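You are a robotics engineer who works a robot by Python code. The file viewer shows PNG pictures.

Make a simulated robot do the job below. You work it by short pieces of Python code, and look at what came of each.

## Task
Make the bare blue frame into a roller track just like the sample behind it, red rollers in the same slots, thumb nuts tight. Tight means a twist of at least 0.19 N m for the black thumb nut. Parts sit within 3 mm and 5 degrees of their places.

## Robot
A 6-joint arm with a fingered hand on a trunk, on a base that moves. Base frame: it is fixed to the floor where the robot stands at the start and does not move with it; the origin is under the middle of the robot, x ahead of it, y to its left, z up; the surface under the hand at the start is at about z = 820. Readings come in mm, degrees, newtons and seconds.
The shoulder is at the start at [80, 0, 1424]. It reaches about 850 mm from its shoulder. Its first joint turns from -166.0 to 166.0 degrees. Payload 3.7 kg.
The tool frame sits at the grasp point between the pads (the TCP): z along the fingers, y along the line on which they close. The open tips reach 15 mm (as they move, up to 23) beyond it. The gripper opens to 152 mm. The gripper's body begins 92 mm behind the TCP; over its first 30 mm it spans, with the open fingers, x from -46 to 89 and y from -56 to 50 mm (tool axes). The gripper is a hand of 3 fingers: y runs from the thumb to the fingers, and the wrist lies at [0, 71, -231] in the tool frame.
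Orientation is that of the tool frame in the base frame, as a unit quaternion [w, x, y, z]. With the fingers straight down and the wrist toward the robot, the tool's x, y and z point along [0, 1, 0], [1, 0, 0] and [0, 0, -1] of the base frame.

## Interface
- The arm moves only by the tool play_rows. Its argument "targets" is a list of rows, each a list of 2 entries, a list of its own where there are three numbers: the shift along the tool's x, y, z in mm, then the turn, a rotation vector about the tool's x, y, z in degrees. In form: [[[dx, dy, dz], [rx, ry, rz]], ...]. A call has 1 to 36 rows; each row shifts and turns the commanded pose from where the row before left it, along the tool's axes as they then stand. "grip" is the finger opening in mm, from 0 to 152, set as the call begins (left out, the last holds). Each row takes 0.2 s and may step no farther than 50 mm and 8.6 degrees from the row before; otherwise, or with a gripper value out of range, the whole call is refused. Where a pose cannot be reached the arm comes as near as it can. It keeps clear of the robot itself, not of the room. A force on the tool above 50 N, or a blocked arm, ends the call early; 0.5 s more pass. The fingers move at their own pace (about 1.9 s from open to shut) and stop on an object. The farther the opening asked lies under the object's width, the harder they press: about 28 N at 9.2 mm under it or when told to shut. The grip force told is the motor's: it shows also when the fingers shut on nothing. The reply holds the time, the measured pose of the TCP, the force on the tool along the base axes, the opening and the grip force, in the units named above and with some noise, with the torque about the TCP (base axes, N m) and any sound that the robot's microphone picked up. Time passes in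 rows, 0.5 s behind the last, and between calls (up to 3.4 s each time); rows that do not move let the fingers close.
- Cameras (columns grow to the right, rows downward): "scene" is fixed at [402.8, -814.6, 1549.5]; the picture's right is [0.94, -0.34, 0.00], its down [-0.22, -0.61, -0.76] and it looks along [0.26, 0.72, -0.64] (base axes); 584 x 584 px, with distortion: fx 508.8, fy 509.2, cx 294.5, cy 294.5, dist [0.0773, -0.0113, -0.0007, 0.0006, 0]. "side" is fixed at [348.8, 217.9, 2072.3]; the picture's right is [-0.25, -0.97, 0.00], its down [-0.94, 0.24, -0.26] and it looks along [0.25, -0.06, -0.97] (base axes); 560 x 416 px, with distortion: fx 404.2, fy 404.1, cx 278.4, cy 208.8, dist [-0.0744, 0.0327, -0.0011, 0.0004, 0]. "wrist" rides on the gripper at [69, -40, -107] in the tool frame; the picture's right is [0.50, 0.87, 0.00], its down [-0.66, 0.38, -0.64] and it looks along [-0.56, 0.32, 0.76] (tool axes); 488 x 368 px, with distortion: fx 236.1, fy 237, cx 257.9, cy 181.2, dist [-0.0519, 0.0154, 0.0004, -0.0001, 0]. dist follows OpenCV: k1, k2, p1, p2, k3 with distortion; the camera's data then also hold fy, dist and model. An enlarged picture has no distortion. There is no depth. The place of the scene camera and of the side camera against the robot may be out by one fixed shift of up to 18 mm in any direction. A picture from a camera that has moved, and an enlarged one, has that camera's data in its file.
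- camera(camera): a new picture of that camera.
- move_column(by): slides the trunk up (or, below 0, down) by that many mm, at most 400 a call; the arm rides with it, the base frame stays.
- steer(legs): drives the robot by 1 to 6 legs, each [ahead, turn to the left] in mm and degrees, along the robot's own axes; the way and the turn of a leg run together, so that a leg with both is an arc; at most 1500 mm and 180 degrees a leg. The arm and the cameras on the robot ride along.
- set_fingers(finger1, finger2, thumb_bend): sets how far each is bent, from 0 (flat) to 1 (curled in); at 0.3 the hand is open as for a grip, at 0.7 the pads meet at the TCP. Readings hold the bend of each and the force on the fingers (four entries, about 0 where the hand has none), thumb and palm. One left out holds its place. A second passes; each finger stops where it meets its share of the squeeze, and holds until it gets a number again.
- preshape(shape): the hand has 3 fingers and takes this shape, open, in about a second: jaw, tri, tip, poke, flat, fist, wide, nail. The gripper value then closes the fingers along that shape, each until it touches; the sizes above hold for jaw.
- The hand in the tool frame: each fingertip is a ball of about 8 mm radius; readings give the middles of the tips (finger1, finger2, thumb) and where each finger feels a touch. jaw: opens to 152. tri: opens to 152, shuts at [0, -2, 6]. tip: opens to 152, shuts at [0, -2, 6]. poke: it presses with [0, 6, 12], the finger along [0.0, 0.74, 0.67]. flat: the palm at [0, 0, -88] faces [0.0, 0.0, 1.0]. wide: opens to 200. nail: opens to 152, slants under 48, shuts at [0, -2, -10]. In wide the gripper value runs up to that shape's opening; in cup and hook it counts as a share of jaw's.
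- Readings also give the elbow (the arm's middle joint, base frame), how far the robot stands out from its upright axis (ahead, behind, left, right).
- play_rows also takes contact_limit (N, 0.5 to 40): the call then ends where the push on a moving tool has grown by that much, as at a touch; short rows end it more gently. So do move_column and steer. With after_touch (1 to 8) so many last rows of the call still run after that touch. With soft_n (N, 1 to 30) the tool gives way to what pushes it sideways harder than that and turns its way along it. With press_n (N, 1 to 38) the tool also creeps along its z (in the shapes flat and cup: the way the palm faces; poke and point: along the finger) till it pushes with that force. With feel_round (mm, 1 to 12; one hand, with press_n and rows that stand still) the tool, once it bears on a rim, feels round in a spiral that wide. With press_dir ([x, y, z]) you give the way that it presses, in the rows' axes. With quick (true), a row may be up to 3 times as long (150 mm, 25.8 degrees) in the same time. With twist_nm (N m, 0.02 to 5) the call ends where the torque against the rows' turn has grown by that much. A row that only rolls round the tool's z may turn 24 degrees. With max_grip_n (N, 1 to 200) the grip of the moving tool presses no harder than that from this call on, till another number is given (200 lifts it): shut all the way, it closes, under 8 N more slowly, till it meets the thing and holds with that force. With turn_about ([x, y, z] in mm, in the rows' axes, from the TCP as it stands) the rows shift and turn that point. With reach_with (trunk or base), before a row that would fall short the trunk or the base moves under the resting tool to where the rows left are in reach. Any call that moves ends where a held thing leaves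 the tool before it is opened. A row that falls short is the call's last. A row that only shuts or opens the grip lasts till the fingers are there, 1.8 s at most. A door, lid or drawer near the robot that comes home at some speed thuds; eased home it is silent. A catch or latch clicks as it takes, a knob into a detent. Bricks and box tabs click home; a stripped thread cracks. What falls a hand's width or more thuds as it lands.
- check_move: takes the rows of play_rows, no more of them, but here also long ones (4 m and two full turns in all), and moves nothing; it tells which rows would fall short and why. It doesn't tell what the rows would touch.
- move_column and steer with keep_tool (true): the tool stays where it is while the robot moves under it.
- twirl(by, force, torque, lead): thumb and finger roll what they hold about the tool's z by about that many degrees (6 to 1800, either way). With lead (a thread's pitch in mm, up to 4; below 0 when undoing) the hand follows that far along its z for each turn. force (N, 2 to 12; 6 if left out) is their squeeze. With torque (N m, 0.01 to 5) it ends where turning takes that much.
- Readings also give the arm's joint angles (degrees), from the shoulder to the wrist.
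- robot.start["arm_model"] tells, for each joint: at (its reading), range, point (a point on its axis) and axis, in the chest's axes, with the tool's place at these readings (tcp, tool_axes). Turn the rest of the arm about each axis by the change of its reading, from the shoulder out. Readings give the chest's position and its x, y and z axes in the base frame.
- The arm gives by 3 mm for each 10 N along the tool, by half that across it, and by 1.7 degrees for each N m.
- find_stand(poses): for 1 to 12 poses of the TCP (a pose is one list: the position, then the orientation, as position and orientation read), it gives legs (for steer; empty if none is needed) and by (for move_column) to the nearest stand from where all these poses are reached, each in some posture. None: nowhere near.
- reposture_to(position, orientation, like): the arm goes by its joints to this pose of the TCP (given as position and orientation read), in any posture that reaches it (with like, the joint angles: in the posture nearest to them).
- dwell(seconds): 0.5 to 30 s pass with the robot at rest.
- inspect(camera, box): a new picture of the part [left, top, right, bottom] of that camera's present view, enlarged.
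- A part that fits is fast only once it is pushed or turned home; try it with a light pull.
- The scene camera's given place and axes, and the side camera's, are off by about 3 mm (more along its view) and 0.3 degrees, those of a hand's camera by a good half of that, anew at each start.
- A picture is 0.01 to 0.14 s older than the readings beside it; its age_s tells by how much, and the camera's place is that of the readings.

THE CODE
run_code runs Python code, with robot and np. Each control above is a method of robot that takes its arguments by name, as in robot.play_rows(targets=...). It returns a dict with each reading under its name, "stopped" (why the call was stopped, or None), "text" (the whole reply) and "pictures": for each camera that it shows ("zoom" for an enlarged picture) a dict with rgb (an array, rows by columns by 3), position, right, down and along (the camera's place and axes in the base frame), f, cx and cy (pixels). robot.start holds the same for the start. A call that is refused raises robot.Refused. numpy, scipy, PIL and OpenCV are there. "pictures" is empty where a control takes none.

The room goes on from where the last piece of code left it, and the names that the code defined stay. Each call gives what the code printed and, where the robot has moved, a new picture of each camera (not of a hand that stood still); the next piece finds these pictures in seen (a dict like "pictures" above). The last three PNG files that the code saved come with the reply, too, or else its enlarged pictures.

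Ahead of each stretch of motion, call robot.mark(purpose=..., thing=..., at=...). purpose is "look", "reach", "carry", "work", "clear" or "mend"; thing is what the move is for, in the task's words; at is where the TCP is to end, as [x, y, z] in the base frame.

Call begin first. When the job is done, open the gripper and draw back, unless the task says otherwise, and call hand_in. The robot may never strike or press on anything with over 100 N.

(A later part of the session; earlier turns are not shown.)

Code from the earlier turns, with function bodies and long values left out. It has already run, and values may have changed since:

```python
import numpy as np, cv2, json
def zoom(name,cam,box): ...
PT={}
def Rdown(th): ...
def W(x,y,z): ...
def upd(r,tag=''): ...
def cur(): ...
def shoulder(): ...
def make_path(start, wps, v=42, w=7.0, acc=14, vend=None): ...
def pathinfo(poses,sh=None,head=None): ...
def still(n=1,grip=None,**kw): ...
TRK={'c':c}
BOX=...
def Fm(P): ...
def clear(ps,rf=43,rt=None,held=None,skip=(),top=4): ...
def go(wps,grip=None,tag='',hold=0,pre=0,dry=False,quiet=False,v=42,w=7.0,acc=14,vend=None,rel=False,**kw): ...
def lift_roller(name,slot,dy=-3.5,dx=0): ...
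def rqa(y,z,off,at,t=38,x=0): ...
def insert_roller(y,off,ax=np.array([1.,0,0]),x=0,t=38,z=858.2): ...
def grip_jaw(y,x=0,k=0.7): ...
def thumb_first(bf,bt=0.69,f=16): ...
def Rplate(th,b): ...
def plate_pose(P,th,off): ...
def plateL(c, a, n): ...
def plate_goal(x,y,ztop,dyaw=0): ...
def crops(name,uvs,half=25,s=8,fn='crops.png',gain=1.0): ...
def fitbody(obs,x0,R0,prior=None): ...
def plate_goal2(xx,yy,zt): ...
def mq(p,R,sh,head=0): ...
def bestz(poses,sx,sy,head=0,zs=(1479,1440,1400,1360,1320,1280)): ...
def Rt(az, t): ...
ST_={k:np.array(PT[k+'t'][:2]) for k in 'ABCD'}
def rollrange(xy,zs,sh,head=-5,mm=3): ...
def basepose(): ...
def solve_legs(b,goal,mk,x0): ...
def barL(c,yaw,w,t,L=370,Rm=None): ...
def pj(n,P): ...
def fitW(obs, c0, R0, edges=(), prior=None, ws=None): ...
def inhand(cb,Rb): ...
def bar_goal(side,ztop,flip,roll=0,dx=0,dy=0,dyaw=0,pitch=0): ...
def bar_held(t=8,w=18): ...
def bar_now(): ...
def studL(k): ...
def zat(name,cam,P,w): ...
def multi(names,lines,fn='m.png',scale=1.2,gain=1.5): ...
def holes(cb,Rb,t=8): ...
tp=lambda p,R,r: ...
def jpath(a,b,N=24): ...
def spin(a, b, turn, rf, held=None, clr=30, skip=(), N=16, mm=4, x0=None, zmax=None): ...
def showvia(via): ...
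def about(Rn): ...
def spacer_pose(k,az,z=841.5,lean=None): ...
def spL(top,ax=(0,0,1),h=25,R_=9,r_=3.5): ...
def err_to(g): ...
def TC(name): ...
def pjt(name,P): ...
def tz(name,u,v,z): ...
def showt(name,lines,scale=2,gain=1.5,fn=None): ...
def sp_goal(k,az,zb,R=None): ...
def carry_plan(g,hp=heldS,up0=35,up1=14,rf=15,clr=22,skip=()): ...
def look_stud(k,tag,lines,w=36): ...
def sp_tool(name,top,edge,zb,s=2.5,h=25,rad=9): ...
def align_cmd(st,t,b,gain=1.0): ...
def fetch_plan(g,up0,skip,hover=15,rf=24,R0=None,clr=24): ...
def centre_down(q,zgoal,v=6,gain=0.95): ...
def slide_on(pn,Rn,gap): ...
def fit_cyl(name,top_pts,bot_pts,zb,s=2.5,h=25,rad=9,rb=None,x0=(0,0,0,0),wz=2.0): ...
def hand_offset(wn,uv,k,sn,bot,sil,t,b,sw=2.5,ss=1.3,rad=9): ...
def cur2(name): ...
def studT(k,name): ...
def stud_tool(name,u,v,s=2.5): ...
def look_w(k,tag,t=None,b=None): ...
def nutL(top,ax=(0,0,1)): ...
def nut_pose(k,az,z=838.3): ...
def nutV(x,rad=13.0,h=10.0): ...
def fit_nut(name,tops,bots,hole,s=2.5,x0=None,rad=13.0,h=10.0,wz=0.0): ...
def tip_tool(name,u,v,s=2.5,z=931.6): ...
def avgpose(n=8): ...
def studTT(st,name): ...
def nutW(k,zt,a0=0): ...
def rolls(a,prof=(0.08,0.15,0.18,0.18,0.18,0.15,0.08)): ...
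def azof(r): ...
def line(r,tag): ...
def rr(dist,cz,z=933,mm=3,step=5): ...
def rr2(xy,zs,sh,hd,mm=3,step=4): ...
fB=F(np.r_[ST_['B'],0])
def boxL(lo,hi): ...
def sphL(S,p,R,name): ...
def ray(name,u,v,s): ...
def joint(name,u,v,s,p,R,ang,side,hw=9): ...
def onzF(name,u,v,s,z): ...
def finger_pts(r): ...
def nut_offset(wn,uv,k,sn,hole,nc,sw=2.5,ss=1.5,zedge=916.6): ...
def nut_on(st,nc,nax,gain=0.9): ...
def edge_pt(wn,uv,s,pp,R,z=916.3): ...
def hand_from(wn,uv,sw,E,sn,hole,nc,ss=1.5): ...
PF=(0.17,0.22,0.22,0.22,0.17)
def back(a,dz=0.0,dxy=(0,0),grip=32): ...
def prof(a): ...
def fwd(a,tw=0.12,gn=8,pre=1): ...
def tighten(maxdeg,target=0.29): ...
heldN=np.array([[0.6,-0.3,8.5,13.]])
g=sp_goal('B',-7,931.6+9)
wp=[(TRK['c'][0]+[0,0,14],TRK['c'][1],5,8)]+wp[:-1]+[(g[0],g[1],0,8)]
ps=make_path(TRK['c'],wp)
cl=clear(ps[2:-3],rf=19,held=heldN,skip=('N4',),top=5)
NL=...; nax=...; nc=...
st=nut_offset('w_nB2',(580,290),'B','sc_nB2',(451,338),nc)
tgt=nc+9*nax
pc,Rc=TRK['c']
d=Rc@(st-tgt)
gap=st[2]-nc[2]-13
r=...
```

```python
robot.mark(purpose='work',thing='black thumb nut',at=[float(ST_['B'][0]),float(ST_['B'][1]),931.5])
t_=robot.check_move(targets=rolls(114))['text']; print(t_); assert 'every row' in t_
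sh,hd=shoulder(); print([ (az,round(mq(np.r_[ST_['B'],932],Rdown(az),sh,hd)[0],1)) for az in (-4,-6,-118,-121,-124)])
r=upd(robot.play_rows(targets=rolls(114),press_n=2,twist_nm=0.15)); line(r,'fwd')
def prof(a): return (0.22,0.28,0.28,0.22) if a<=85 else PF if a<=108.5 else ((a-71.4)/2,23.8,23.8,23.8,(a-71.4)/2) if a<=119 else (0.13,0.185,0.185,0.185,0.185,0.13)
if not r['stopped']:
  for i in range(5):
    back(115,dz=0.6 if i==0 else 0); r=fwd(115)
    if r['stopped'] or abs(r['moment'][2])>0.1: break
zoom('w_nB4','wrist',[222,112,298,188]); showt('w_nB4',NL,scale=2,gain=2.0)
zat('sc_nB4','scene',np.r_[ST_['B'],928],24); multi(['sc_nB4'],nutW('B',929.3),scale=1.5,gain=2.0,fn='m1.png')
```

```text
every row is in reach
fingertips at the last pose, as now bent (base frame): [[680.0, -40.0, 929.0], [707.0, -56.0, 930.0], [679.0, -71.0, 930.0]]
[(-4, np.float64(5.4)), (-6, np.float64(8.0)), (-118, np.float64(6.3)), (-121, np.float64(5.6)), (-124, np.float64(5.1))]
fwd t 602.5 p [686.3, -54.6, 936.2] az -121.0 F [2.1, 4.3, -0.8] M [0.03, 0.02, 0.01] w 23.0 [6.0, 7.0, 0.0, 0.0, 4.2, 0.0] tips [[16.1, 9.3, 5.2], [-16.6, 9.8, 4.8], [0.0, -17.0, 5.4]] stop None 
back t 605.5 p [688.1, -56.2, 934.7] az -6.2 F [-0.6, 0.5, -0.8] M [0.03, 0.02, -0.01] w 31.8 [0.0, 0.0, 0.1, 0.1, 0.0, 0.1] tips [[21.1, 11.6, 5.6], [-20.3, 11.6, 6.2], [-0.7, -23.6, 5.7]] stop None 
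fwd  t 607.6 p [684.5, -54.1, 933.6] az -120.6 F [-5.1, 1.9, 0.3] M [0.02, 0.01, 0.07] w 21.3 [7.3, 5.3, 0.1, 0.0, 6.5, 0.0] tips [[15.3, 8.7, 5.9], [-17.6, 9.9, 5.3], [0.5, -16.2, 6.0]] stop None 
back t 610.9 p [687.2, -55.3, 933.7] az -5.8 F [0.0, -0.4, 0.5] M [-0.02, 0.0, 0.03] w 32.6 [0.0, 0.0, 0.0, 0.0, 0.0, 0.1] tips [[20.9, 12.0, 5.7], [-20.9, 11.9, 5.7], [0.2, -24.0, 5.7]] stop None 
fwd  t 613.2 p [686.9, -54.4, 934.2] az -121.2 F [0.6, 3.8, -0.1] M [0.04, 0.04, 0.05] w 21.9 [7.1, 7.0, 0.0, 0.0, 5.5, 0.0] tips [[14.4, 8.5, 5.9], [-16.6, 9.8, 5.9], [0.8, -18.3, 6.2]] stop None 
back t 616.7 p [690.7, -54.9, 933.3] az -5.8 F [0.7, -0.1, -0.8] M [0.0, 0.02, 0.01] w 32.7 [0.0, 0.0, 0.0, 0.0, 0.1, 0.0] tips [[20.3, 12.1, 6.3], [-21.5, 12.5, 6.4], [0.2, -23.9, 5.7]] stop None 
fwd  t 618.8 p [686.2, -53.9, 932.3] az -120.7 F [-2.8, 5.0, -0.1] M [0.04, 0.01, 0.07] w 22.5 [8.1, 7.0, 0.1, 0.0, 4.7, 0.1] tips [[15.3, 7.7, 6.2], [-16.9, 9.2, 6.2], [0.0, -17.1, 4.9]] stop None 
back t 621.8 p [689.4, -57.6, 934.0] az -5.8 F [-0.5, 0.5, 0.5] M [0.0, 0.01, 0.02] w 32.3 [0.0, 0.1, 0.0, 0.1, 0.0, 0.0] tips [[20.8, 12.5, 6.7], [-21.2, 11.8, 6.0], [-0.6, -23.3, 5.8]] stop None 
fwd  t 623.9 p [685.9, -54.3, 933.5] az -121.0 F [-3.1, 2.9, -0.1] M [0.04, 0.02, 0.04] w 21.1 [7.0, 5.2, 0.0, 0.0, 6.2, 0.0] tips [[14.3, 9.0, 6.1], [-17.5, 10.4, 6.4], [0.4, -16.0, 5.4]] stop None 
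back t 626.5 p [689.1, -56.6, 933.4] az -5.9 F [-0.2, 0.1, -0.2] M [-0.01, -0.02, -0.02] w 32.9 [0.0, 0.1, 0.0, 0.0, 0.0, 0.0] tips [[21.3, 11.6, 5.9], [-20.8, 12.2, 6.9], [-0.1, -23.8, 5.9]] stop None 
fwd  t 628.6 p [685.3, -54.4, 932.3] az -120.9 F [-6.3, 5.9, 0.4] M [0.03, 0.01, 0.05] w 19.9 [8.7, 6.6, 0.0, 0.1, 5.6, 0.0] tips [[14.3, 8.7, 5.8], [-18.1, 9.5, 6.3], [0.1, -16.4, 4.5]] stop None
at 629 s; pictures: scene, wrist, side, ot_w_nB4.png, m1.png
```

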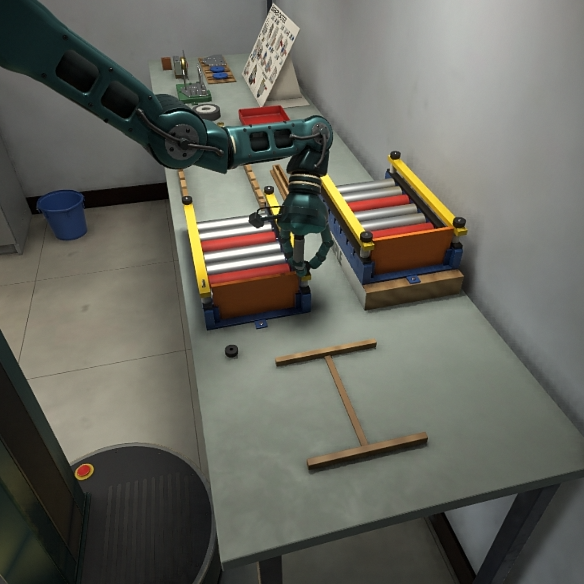

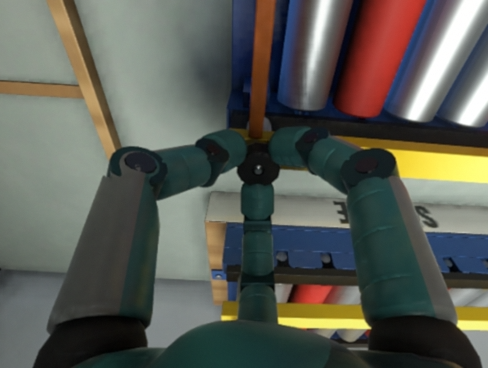

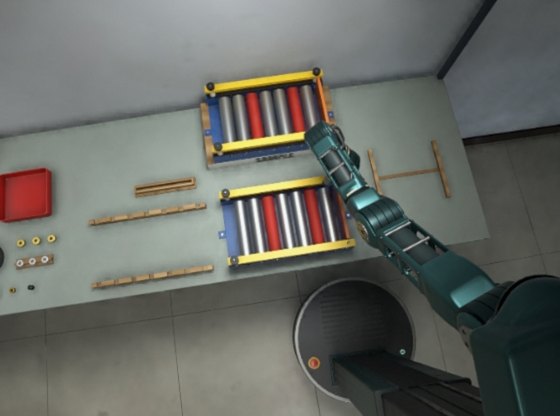

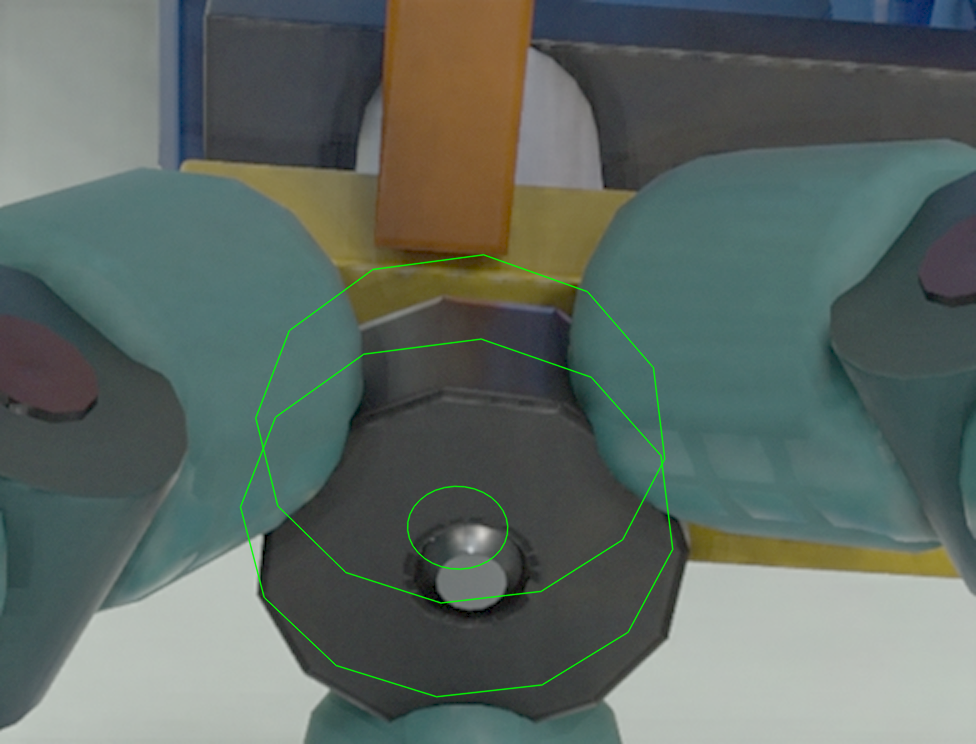

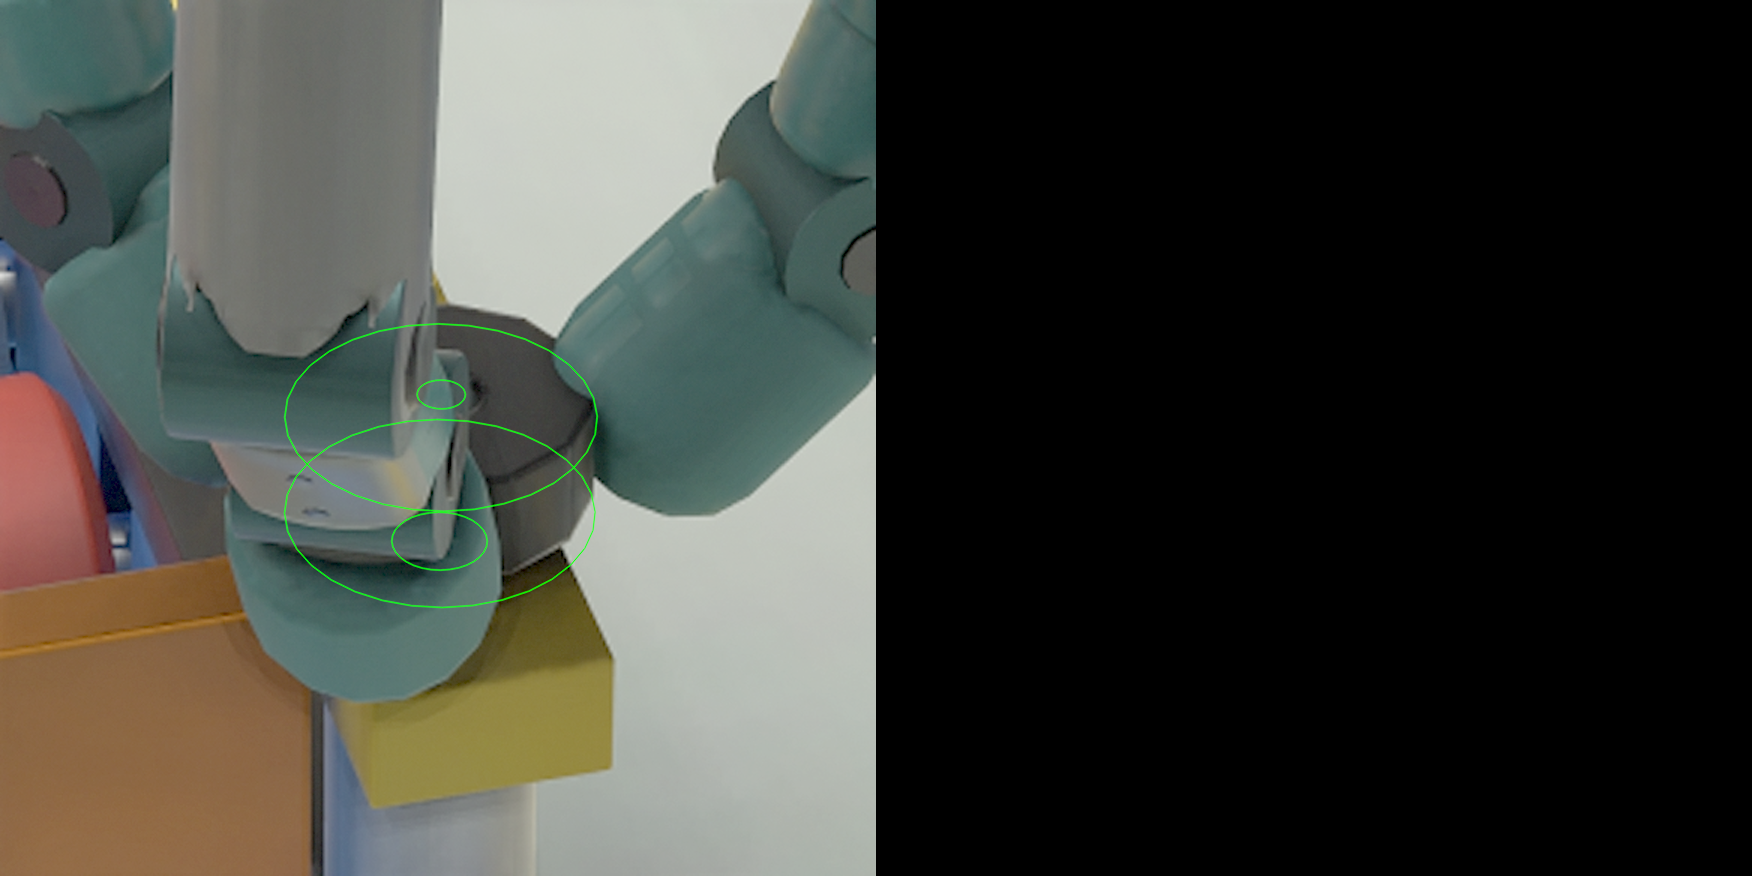

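```python
for i in range(10):
    back(115,dz=1.3 if i==0 else 0,dxy=(1.5,0.6) if i==0 else (0,0)); r=fwd(115)
    if r['stopped'] or abs(r['moment'][2])>0.11: break
print(r['touch'])
zoom('w_nB5','wrist',[222,112,298,188]); showt('w_nB5',NL,scale=2,gain=2.0)
zat('sc_nB5','scene',np.r_[ST_['B'],928],24); multi(['sc_nB5'],nutW('B',929.3),scale=1.5,gain=2.0,fn='m1.png')
```

```text
back t 632.1 p [687.2, -54.7, 933.6] az -5.7 F [0.3, -0.3, 0.1] M [0.0, 0.06, -0.01] w 33.0 [0.0, 0.0, 0.0, 0.0, 0.0, 0.1] tips [[21.8, 12.1, 5.9], [-21.4, 11.6, 6.2], [0.4, -24.3, 6.4]] stop None 
fwd  t 634.2 p [687.8, -52.3, 933.0] az -121.0 F [0.0, 4.2, -0.4] M [0.02, 0.02, 0.04] w 21.3 [7.5, 6.9, 0.1, 0.0, 6.2, 0.0] tips [[15.2, 8.8, 5.9], [-16.7, 10.4, 6.2], [-0.3, -18.3, 6.4]] stop None 
back t 636.7 p [689.4, -55.0, 932.4] az -6.0 F [0.2, 0.6, -0.8] M [0.02, 0.0, -0.01] w 31.7 [0.1, 0.1, 0.0, 0.0, 0.1, 0.1] tips [[21.0, 11.6, 7.6], [-21.1, 11.9, 5.7], [0.2, -24.2, 6.8]] stop None 
fwd  t 639.2 p [686.6, -53.1, 931.2] az -121.0 F [-0.6, 3.3, -0.3] M [0.0, 0.04, 0.03] w 21.4 [7.4, 7.5, 0.0, 0.1, 5.6, 0.0] tips [[15.3, 8.5, 6.0], [-15.9, 8.7, 6.5], [-0.1, -17.1, 5.1]] stop None 
back t 641.7 p [686.9, -54.8, 932.5] az -5.8 F [-0.7, 0.0, 0.1] M [-0.04, 0.0, 0.01] w 30.9 [0.0, 0.0, 0.0, 0.1, 0.0, 0.1] tips [[21.1, 12.5, 5.6], [-21.3, 12.3, 6.1], [-0.1, -23.8, 6.1]] stop None 
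fwd  t 643.8 p [686.1, -53.9, 932.9] az -121.0 F [1.0, 3.5, -0.2] M [0.01, -0.02, 0.04] w 17.4 [7.3, 9.3, 0.0, 0.1, 8.3, 0.1] tips [[14.8, 9.3, 6.3], [-17.0, 9.1, 6.4], [-0.6, -18.2, 7.2]] stop None 
back t 646.3 p [686.6, -54.8, 933.5] az -6.0 F [-0.1, 0.1, -0.9] M [-0.03, -0.04, 0.01] w 33.6 [0.1, 0.1, 0.0, 0.0, 0.0, 0.0] tips [[22.5, 12.0, 5.0], [-21.5, 11.7, 6.1], [-0.2, -24.7, 6.0]] stop None 
fwd  t 648.3 p [686.5, -52.9, 931.0] az -120.7 F [1.8, 4.8, 0.3] M [0.08, 0.02, 0.02] w 21.7 [6.8, 8.0, 0.0, 0.1, 6.3, 0.0] tips [[15.8, 9.0, 4.8], [-15.0, 9.1, 5.5], [-0.1, -17.5, 6.1]] stop None 
back t 651.2 p [686.8, -53.1, 933.4] az -6.0 F [-0.3, 0.0, -1.0] M [-0.01, -0.02, -0.04] w 32.4 [0.1, 0.1, 0.1, 0.0, 0.0, 0.1] tips [[21.1, 12.3, 5.6], [-20.9, 11.9, 5.6], [-0.1, -23.9, 6.6]] stop None 
fwd  t 653.3 p [687.7, -54.1, 930.8] az -121.0 F [0.9, 2.1, -0.2] M [0.05, -0.01, 0.01] w 21.1 [7.0, 7.1, 0.0, 0.1, 6.1, 0.0] tips [[15.2, 8.9, 5.6], [-16.0, 9.0, 6.6], [-0.1, -17.6, 5.3]] stop None 
back t 656.0 p [687.7, -53.8, 934.4] az -6.0 F [0.3, -0.4, -0.4] M [0.03, -0.01, 0.01] w 31.3 [0.0, 0.0, 0.1, 0.0, 0.0, 0.0] tips [[21.6, 12.1, 5.6], [-21.4, 12.0, 6.6], [-0.2, -23.9, 6.1]] stop None 
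fwd  t 658.3 p [687.3, -53.1, 932.7] az -121.2 F [1.5, 5.1, 0.7] M [0.02, -0.01, 0.01] w 21.3 [7.2, 8.7, 0.0, 0.0, 5.1, 0.1] tips [[15.2, 9.3, 6.1], [-15.3, 9.2, 5.8], [-0.6, -17.7, 5.2]] stop None 
back t 661.2 p [687.6, -56.2, 932.3] az -6.2 F [0.0, -0.5, -0.4] M [0.02, -0.02, 0.02] w 32.3 [0.0, 0.0, 0.0, 0.0, 0.0, 0.0] tips [[21.2, 11.5, 5.7], [-20.9, 11.4, 6.2], [0.3, -23.9, 6.1]] stop None 
fwd  t 663.3 p [687.5, -52.0, 931.7] az -120.7 F [-1.5, 2.1, -0.1] M [0.05, 0.04, 0.04] w 23.1 [6.7, 6.9, 0.0, 0.1, 4.7, 0.1] tips [[13.8, 8.4, 5.7], [-16.8, 10.2, 6.3], [0.1, -19.5, 4.8]] stop None 
back t 665.9 p [686.5, -53.7, 933.0] az -5.9 F [-1.0, 0.8, -1.1] M [0.02, 0.01, -0.02] w 34.3 [0.0, 0.0, 0.0, 0.0, 0.0, 0.1] tips [[20.2, 11.6, 5.5], [-21.5, 12.2, 5.9], [0.4, -24.4, 6.7]] stop None 
fwd  t 668.0 p [686.8, -50.8, 930.7] az -120.6 F [0.0, 6.3, 0.2] M [0.02, 0.02, 0.09] w 21.7 [5.6, 6.9, 0.1, 0.0, 3.8, 0.0] tips [[12.6, 8.3, 4.2], [-13.3, 8.1, 5.2], [0.2, -18.0, 4.9]] stop None 
back t 671.0 p [687.1, -54.7, 934.1] az -6.0 F [0.1, -0.3, 0.3] M [-0.01, 0.02, 0.0] w 32.0 [0.0, 0.0, 0.1, 0.0, 0.0, 0.1] tips [[21.1, 12.6, 6.2], [-21.8, 11.8, 6.2], [-0.1, -23.6, 5.8]] stop None 
fwd  t 673.2 p [686.8, -53.2, 930.6] az -100.3 F [2.0, 0.5, -0.4] M [0.02, -0.02, -0.11] w 23.3 [7.3, 5.5, 0.1, 0.1, 7.1, 0.0] tips [[15.1, 7.7, 5.0], [-16.8, 9.1, 4.7], [0.2, -19.6, 5.5]] stop stopped in row 6: the torque grew by the amount asked; the commanded pose is now the measured one 
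[[9.8, 4.3, 5.1], [-11.6, 4.8, 5.4], [-0.1, -13.1, 5.7]]
at 673 s; pictures: scene, wrist, side, ot_w_nB5.png, m1.png
```

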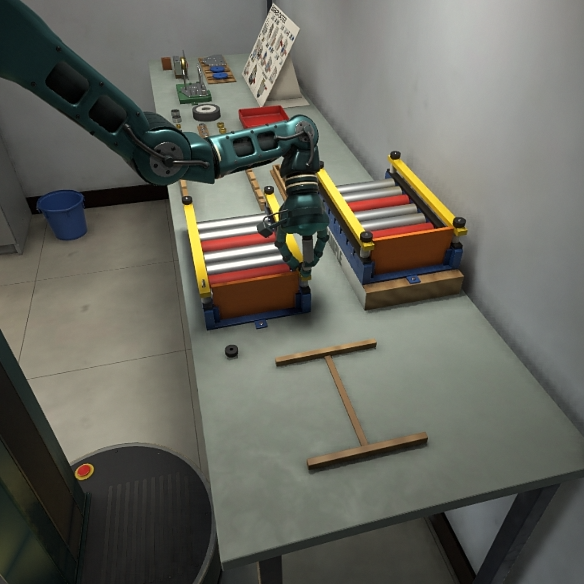

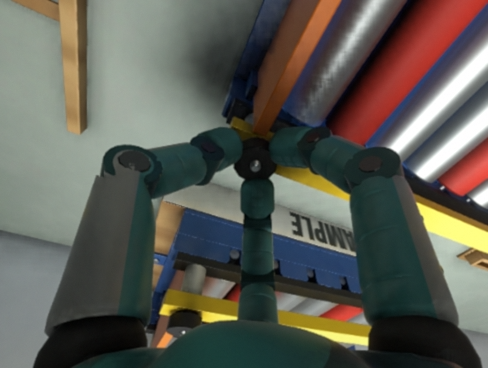

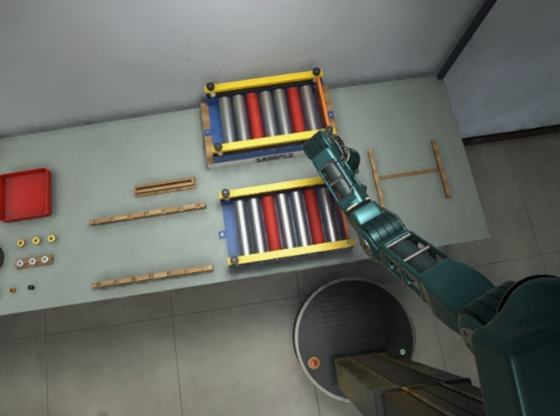

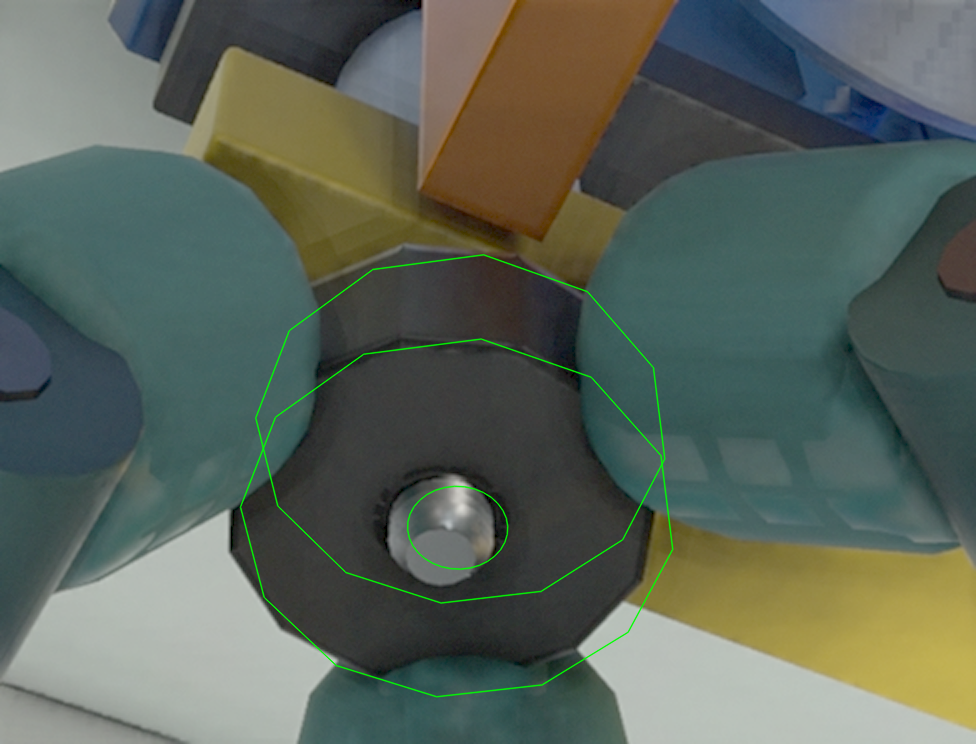

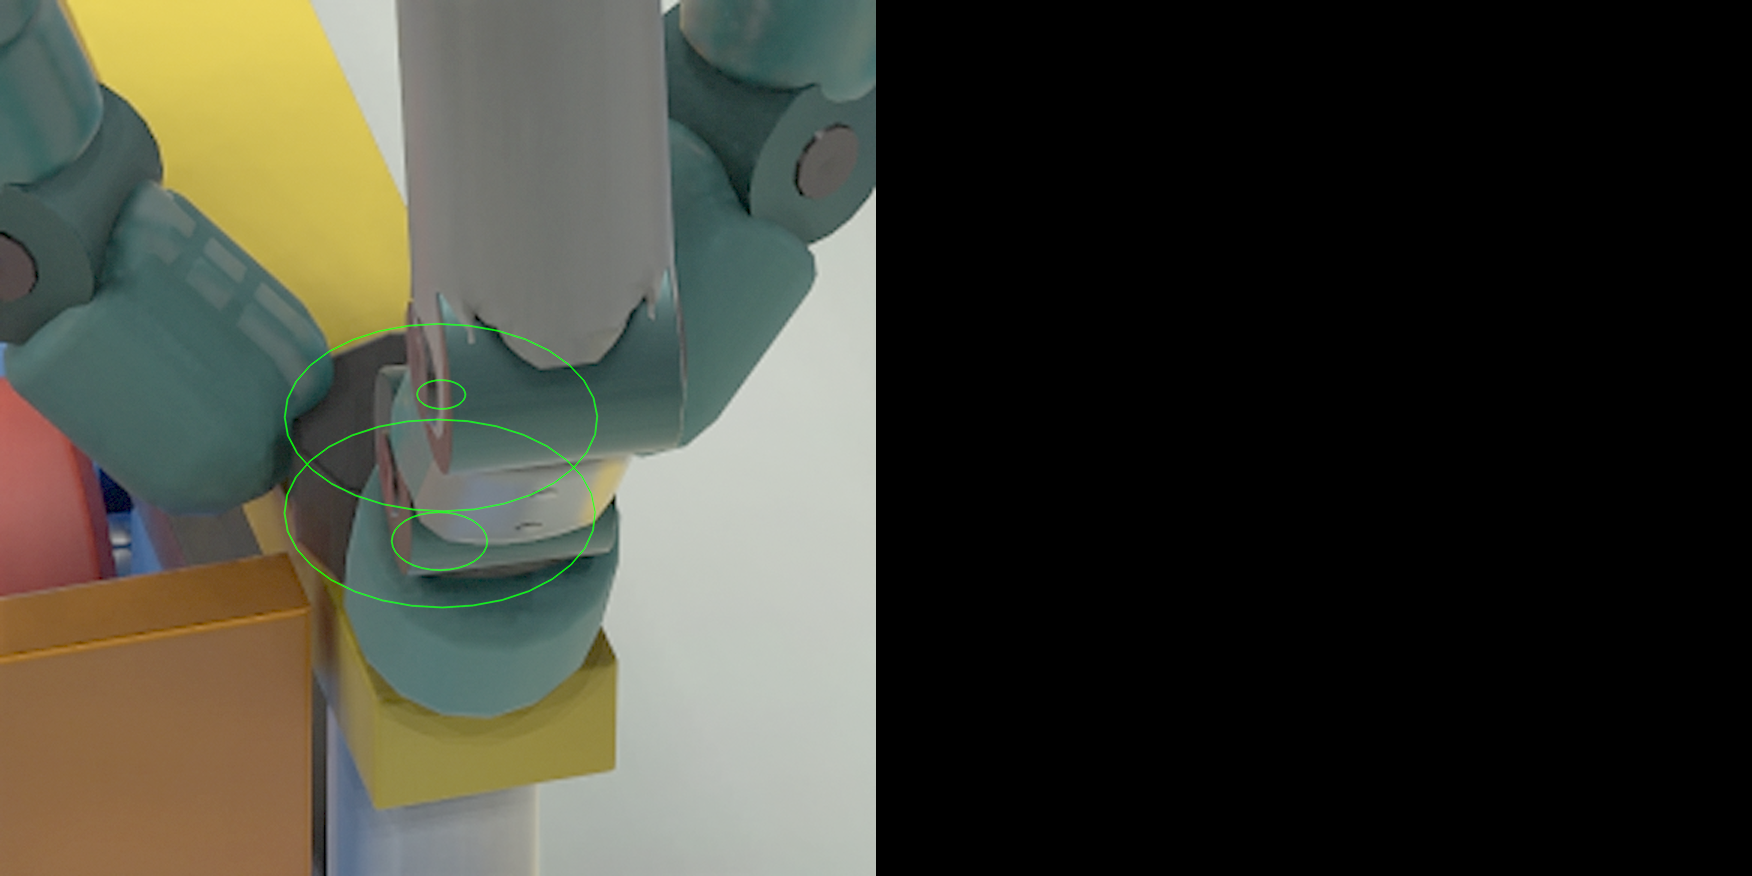

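```python
print([ (az,round(mq(np.r_[ST_['B'],932],Rdown(az),sh,hd)[0],1)) for az in (-124,-128,-132,-136,-140)])
r=tighten(31)
zoom('w_nB6','wrist',[222,112,298,188]); showt('w_nB6',NL,scale=2,gain=2.0)
```

```text
[(-124, np.float64(5.1)), (-128, np.float64(4.5)), (-132, np.float64(4.0)), (-136, np.float64(3.8)), (-140, np.float64(3.4))]
grip t 674.2 p [686.8, -52.9, 930.3] az -102.7 F [2.6, 0.0, 0.6] M [-0.01, -0.01, 0.03] w 22.7 [13.3, 12.6, 0.1, 0.0, 14.6, 0.0] tips [[12.7, 7.4, 4.9], [-16.8, 9.1, 4.7], [0.7, -17.4, 5.2]] stop None 
tight t 678.1 p [688.1, -53.6, 931.7] az -117.4 F [3.0, -1.9, 0.8] M [0.03, 0.02, 0.27] w 22.7 [18.6, 14.4, 0.0, 0.1, 16.8, 0.0] tips [[14.6, 8.2, 4.3], [-16.8, 9.1, 4.7], [0.3, -17.8, 5.2]] stop stopped in row 10: the torque grew by the amount asked; the commanded pose is now the measured one 
[[10.0, 5.9, 6.7], [-10.1, 7.8, 5.3], [0.1, -13.0, 5.1]] None
at 678 s; pictures: scene, wrist, side, ot_w_nB6.png
```

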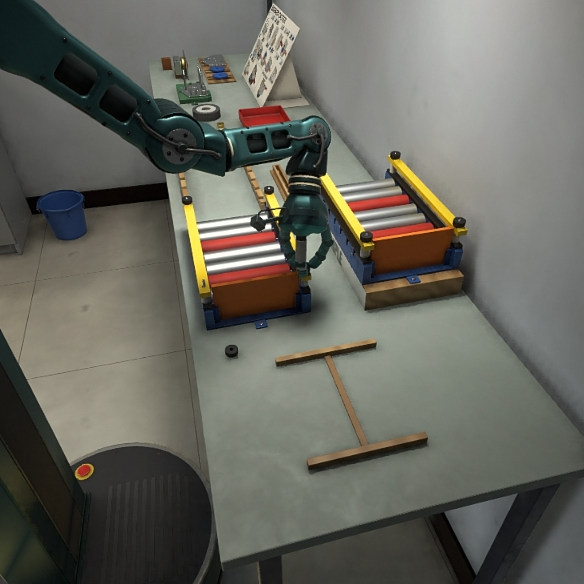

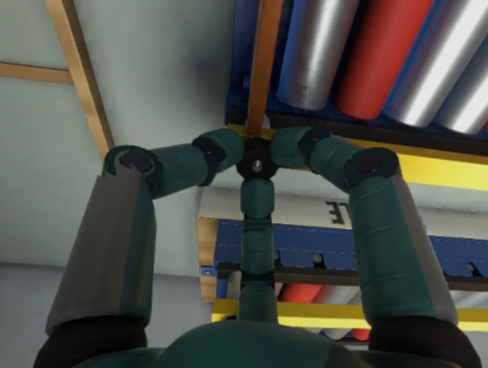

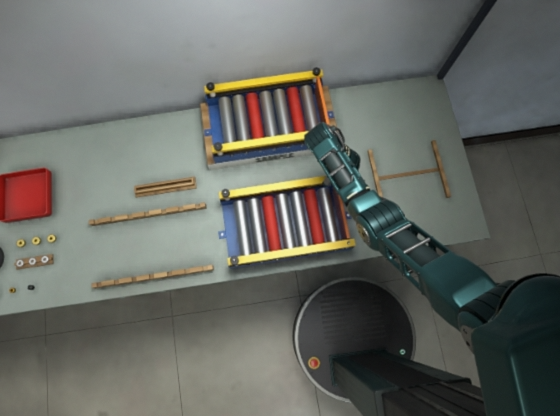

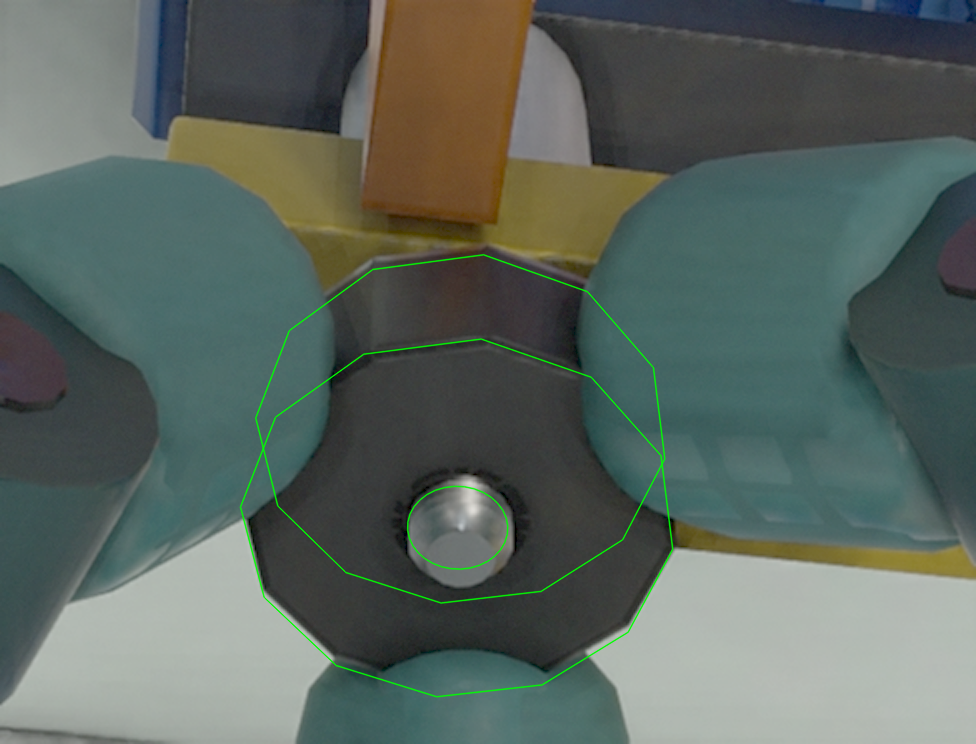

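```python
BOX['nutB']=([fB[0]-13,fB[1]-13,916],[fB[0]+13,fB[1]+13,930])
sh,hd=shoulder(); u_=np.array([np.cos(np.radians(hd)),np.sin(np.radians(hd)),0])
for d in (180,195,205,215,225):
    s_=sh-d*u_; print(d,'A',rr2(np.array(ST_['A']),(930,937),s_,hd,mm=3,step=2)[0],'N1',rr2(PT['N1'][:2],(836,880),s_,hd))
TRK['c']=cur(); pc,Rc=TRK['c']
robot.mark(purpose='clear',thing='black thumb nut',at=[float(pc[0]),float(pc[1]),float(pc[2]+42)])
r=go([(pc+[0,0,14],Rc,6,10),(pc+[0,0,42],Rdown(-100))],grip=36,pre=1,v=25,acc=12,max_grip_n=7)
zat('sc_nB7','scene',np.r_[ST_['B'],928],24); multi(['sc_nB7'],nutW('B',929.3),scale=1.5,gain=2.0,fn='m1.png')
```

```text
180 A (-110, -4, '-') N1 [(-84, -16, '-'), (0, 68, '+')]
195 A (-116, -4, '-') N1 [(-72, -16, '-'), (0, 56, '+')]
205 A (-126, -4, '-') N1 [(-60, -16, '-'), (0, 44, '+')]
215 A (-128, -4, '-') N1 [(-52, -16, '-'), (0, 36, '+')]
225 A (-116, -4, '-') N1 [(-40, -16, '-'), (0, 24, '+')]
t 680.5 stop None | p [687.5 -52.8 976.1] F() [ 100.85 -164.06  976.1 ] thumb az -100.55 z [0.0022, 0.0018, -1.0] | force [-0.3, -0.5, 0.3] M [-0.02, -0.03, 0.02] | w 35.3 gf 0.1 [0.0, 0.1, 0.0, 0.0, 0.1, 0.0] tips [[21.5, 12.5, 5.9], [-22.6, 13.3, 5.9], [0.2, -25.6, 6.3]] q [-22.2, 31.6, 0.0, 65.9, -38.8, -111.6, -75.3] chest [162.4, -88.7, 1478.4]
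   n 6 stop None err [-0.6  0.8  2.4] rot err [ 0.1  -0.12 -0.55] | vs cmd [-0.6  0.8  2.4]
at 680 s; pictures: scene, wrist, side, m1.png
```

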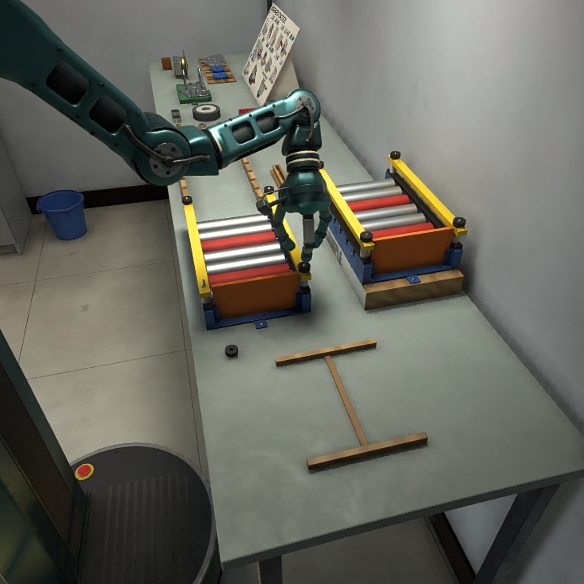

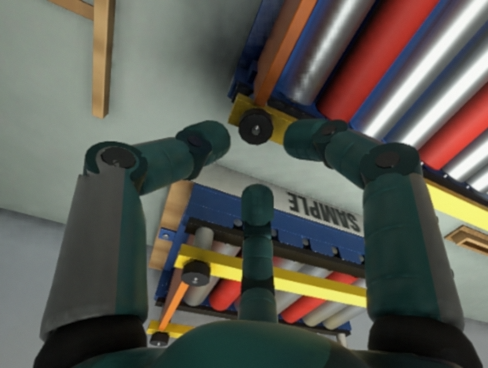

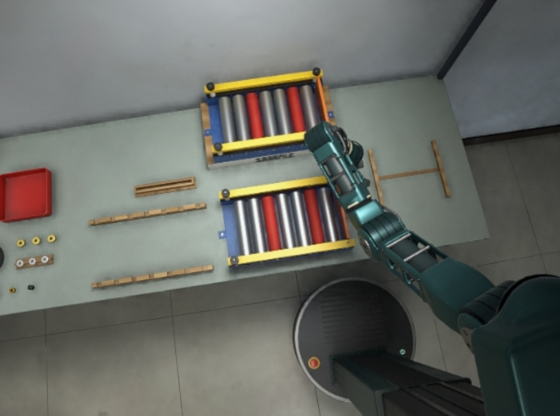

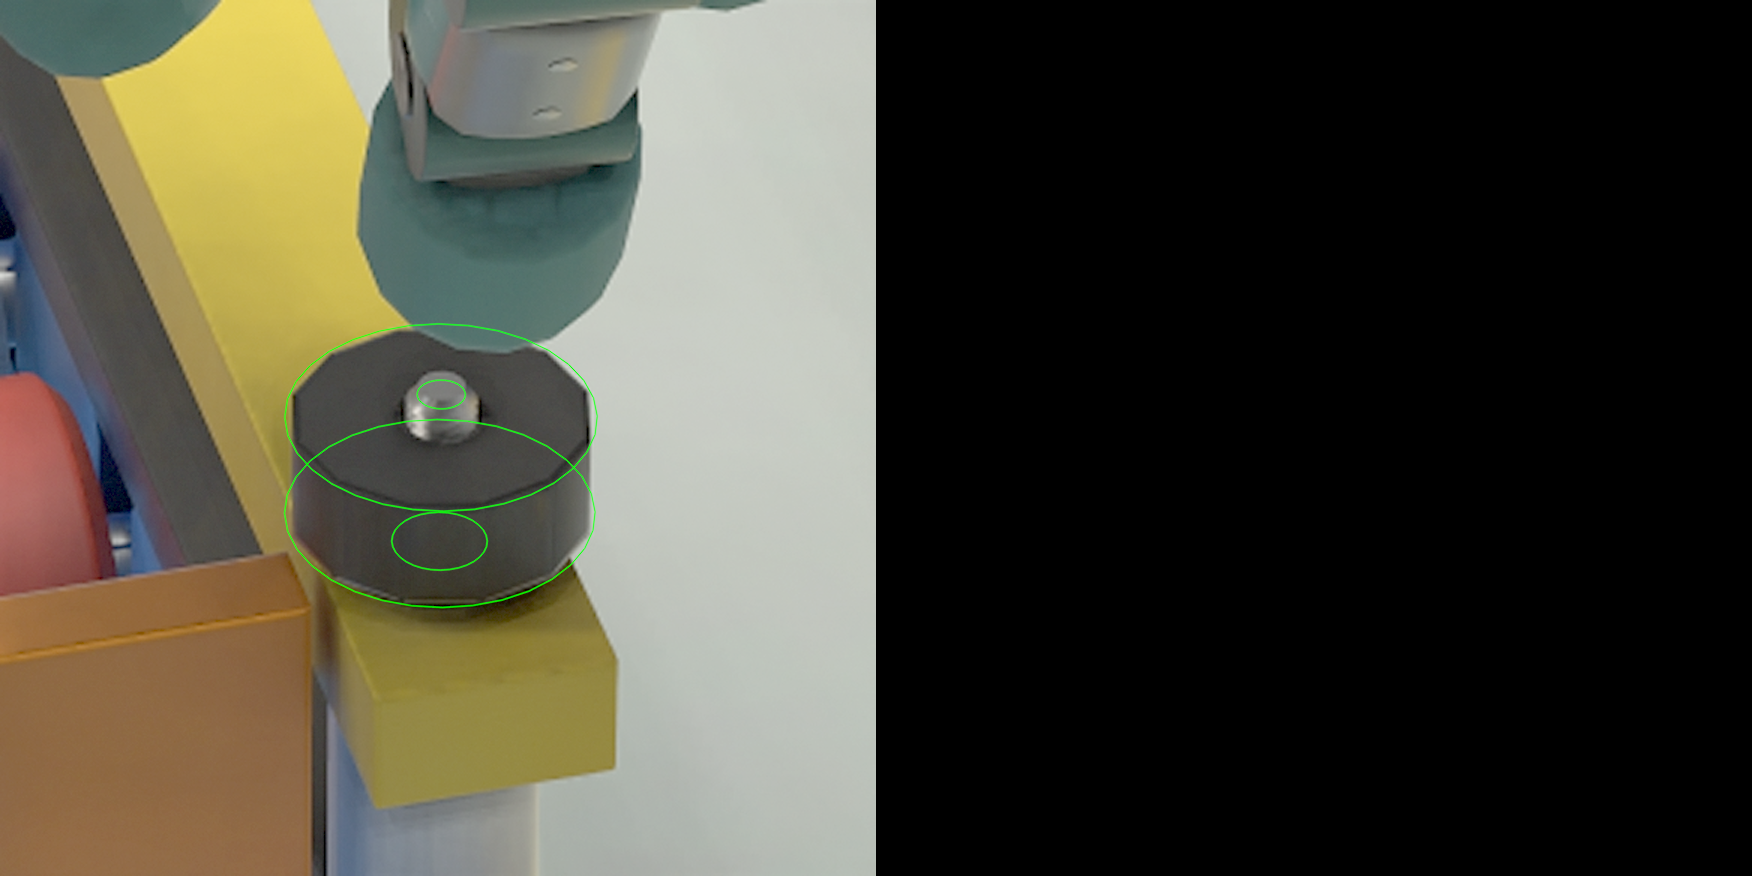

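```python
robot.mark(purpose='reach',thing='black thumb nut',at=[float(v) for v in nut_pose('N1',-50)[0]])
r=upd(robot.steer(legs=[[-205,0]])); line(r,'drive'); TRK['c']=cur(); sh,hd=shoulder(); print(sh,hd)
print('A',rr2(np.array(ST_['A']),(930,937),sh,hd,mm=3,step=2),'N1',rr2(PT['N1'][:2],(837,880),sh,hd))
for az in (-70,-60,-50,-40,-30,-20): 
    g=nut_pose('N1',az,837.3); print(az,round(mq(*g,sh,hd)[0],1),clear([g],rf=27,skip=('N1','table'),top=3))
zat('sc_n1','scene',PT['N1'],30); multi(['sc_n1'],nutL(PT['N1']),scale=1,gain=1.8,fn='m1.png')
```

```text
drive t 682.6 p [481.3, -23.4, 975.9] az -100.6 F [0.3, 0.1, 0.7] M [0.0, -0.02, -0.01] w 35.3 [0.1, 0.0, 0.1, 0.1, 0.0, 0.0] tips [[21.5, 12.5, 5.9], [-22.6, 13.3, 5.9], [0.2, -25.6, 6.3]] stop None 
[  34.16  -72.07 1478.48] -7.822194185311654
A [(-132, -4, '-'), (14, 142, '+')] N1 [(-56, -16, '-'), (0, 40, '+')]
-70 -50 [('plate', (36.7, 0, 15)), ('railN', (43.3, 0, 36)), ('wallN', (50.4, 0, 17))]
-60 2.9 [('plate', (31.9, 0, 15)), ('wallN', (41.4, 0, 16)), ('barN', (43.2, 0, 15))]
-50 6.5 [('plate', (28.7, 0, 15)), ('wallN', (32.2, 0, 15)), ('barN', (34.0, 0, 15))]
-40 9.5 [('wallN', (23.9, 0, 15)), ('barN', (25.7, 0, 15)), ('plate', (27.0, 0, 15))]
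-30 11.8 [('wallN', (17.5, 0, 15)), ('barN', (19.8, 0, 15)), ('railN', (24.0, 0, 15))]
-20 13.2 [('wallN', (14.9, 0, 15)), ('barN', (17.7, 0, 15)), ('railN', (22.6, 0, 15))]
at 683 s; pictures: scene, wrist, side, m1.png
```

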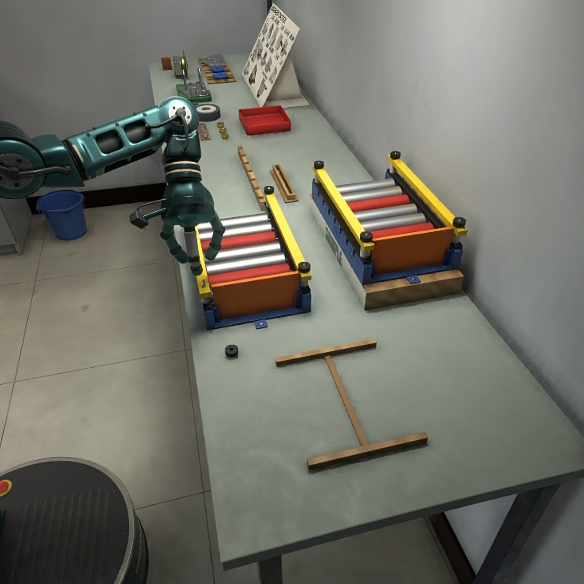

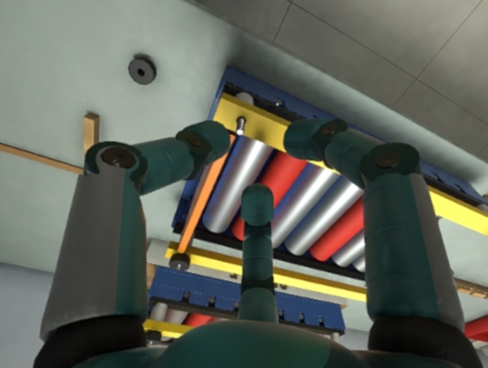

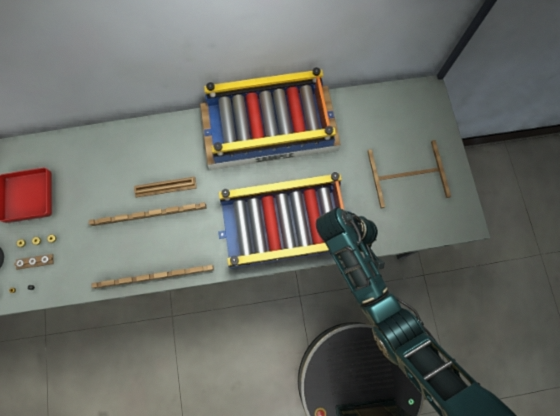

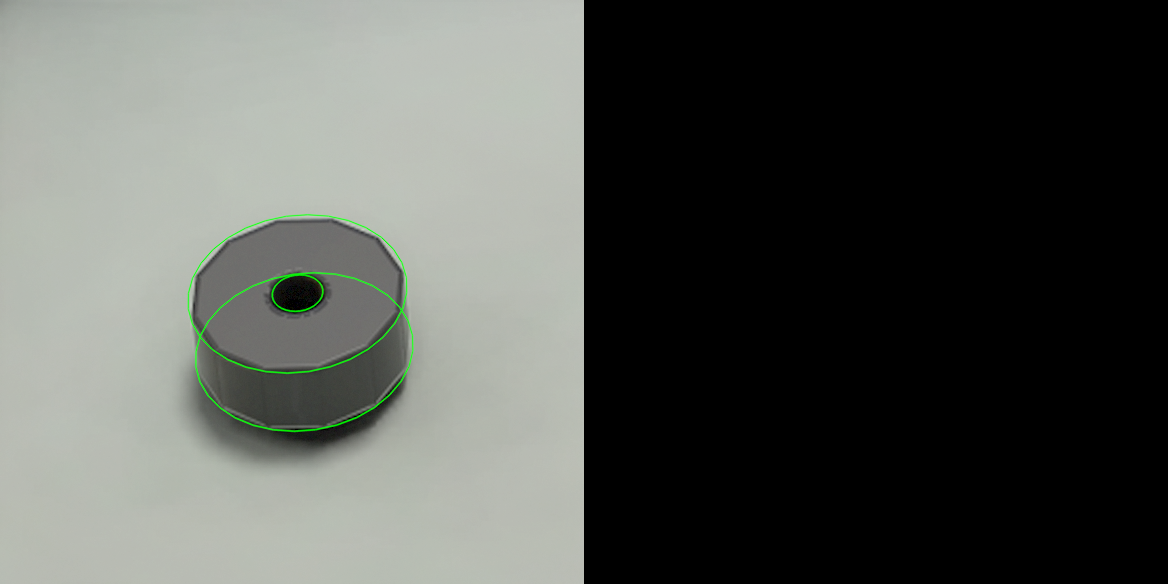

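```python
g=nut_pose('N1',-40,837.3); a=TRK['c']
wp=[(W(-76,-268,965),Rdown(-55),45),(g[0]+[0,0,60],g[1],15),(g[0]+[0,0,18],g[1])]
ps=make_path(a,wp); cl=clear(ps[:-2],rf=27,skip=('N1',),top=5); print(pathinfo(ps),cl); assert cl[0][1][0]>15
r=go(wp,hold=3)
zoom('w_n1a','wrist',[216,102,300,186]); p_,R_=cur2('w_n1a'); t_=R_.T@(PT['N1']-p_); print(t_,p_); showt('w_n1a',nutL(t_,(0,0,-1)),scale=2.5,gain=1.6)
```

```text
n=12 margin 4.9 at row 0 q=[ -22.   31.    0.   67.  -39. -110.  -78.] maxstep 9 [('railN', (29.0, 9, 16)), ('plate', (31.0, 9, 15)), ('studA', (32.0, 2, 11)), ('barN', (41.1, 9, 19)), ('spA', (41.7, 9, 17))]
t 685.7 stop None | p [ 510.3 -138.1  855.3] F() [ -67.82 -265.18  855.3 ] thumb az -40.20 z [-0.0073, -0.0034, -1.0] | force [0.0, -0.1, 0.0] M [-0.02, -0.02, -0.03] | w 35.3 gf 0.1 [0.1, 0.0, 0.0, 0.1, 0.0, 0.0] tips [[21.5, 12.5, 5.9], [-22.6, 13.3, 5.9], [0.2, -25.6, 6.3]] q [-5.1, 24.7, 0.0, 51.6, -32.1, -47.7, -126.8] chest [-41.3, -61.2, 1478.4]
   n 15 stop None err [3.03 0.79 0.  ] rot err [-0.19  0.42 -0.2 ] | vs cmd [3.03 0.79 0.  ]
[ 2.4   0.38 19.76] [ 509.26 -137.22  854.22]
at 686 s; pictures: scene, wrist, side, ot_w_n1a.png
```

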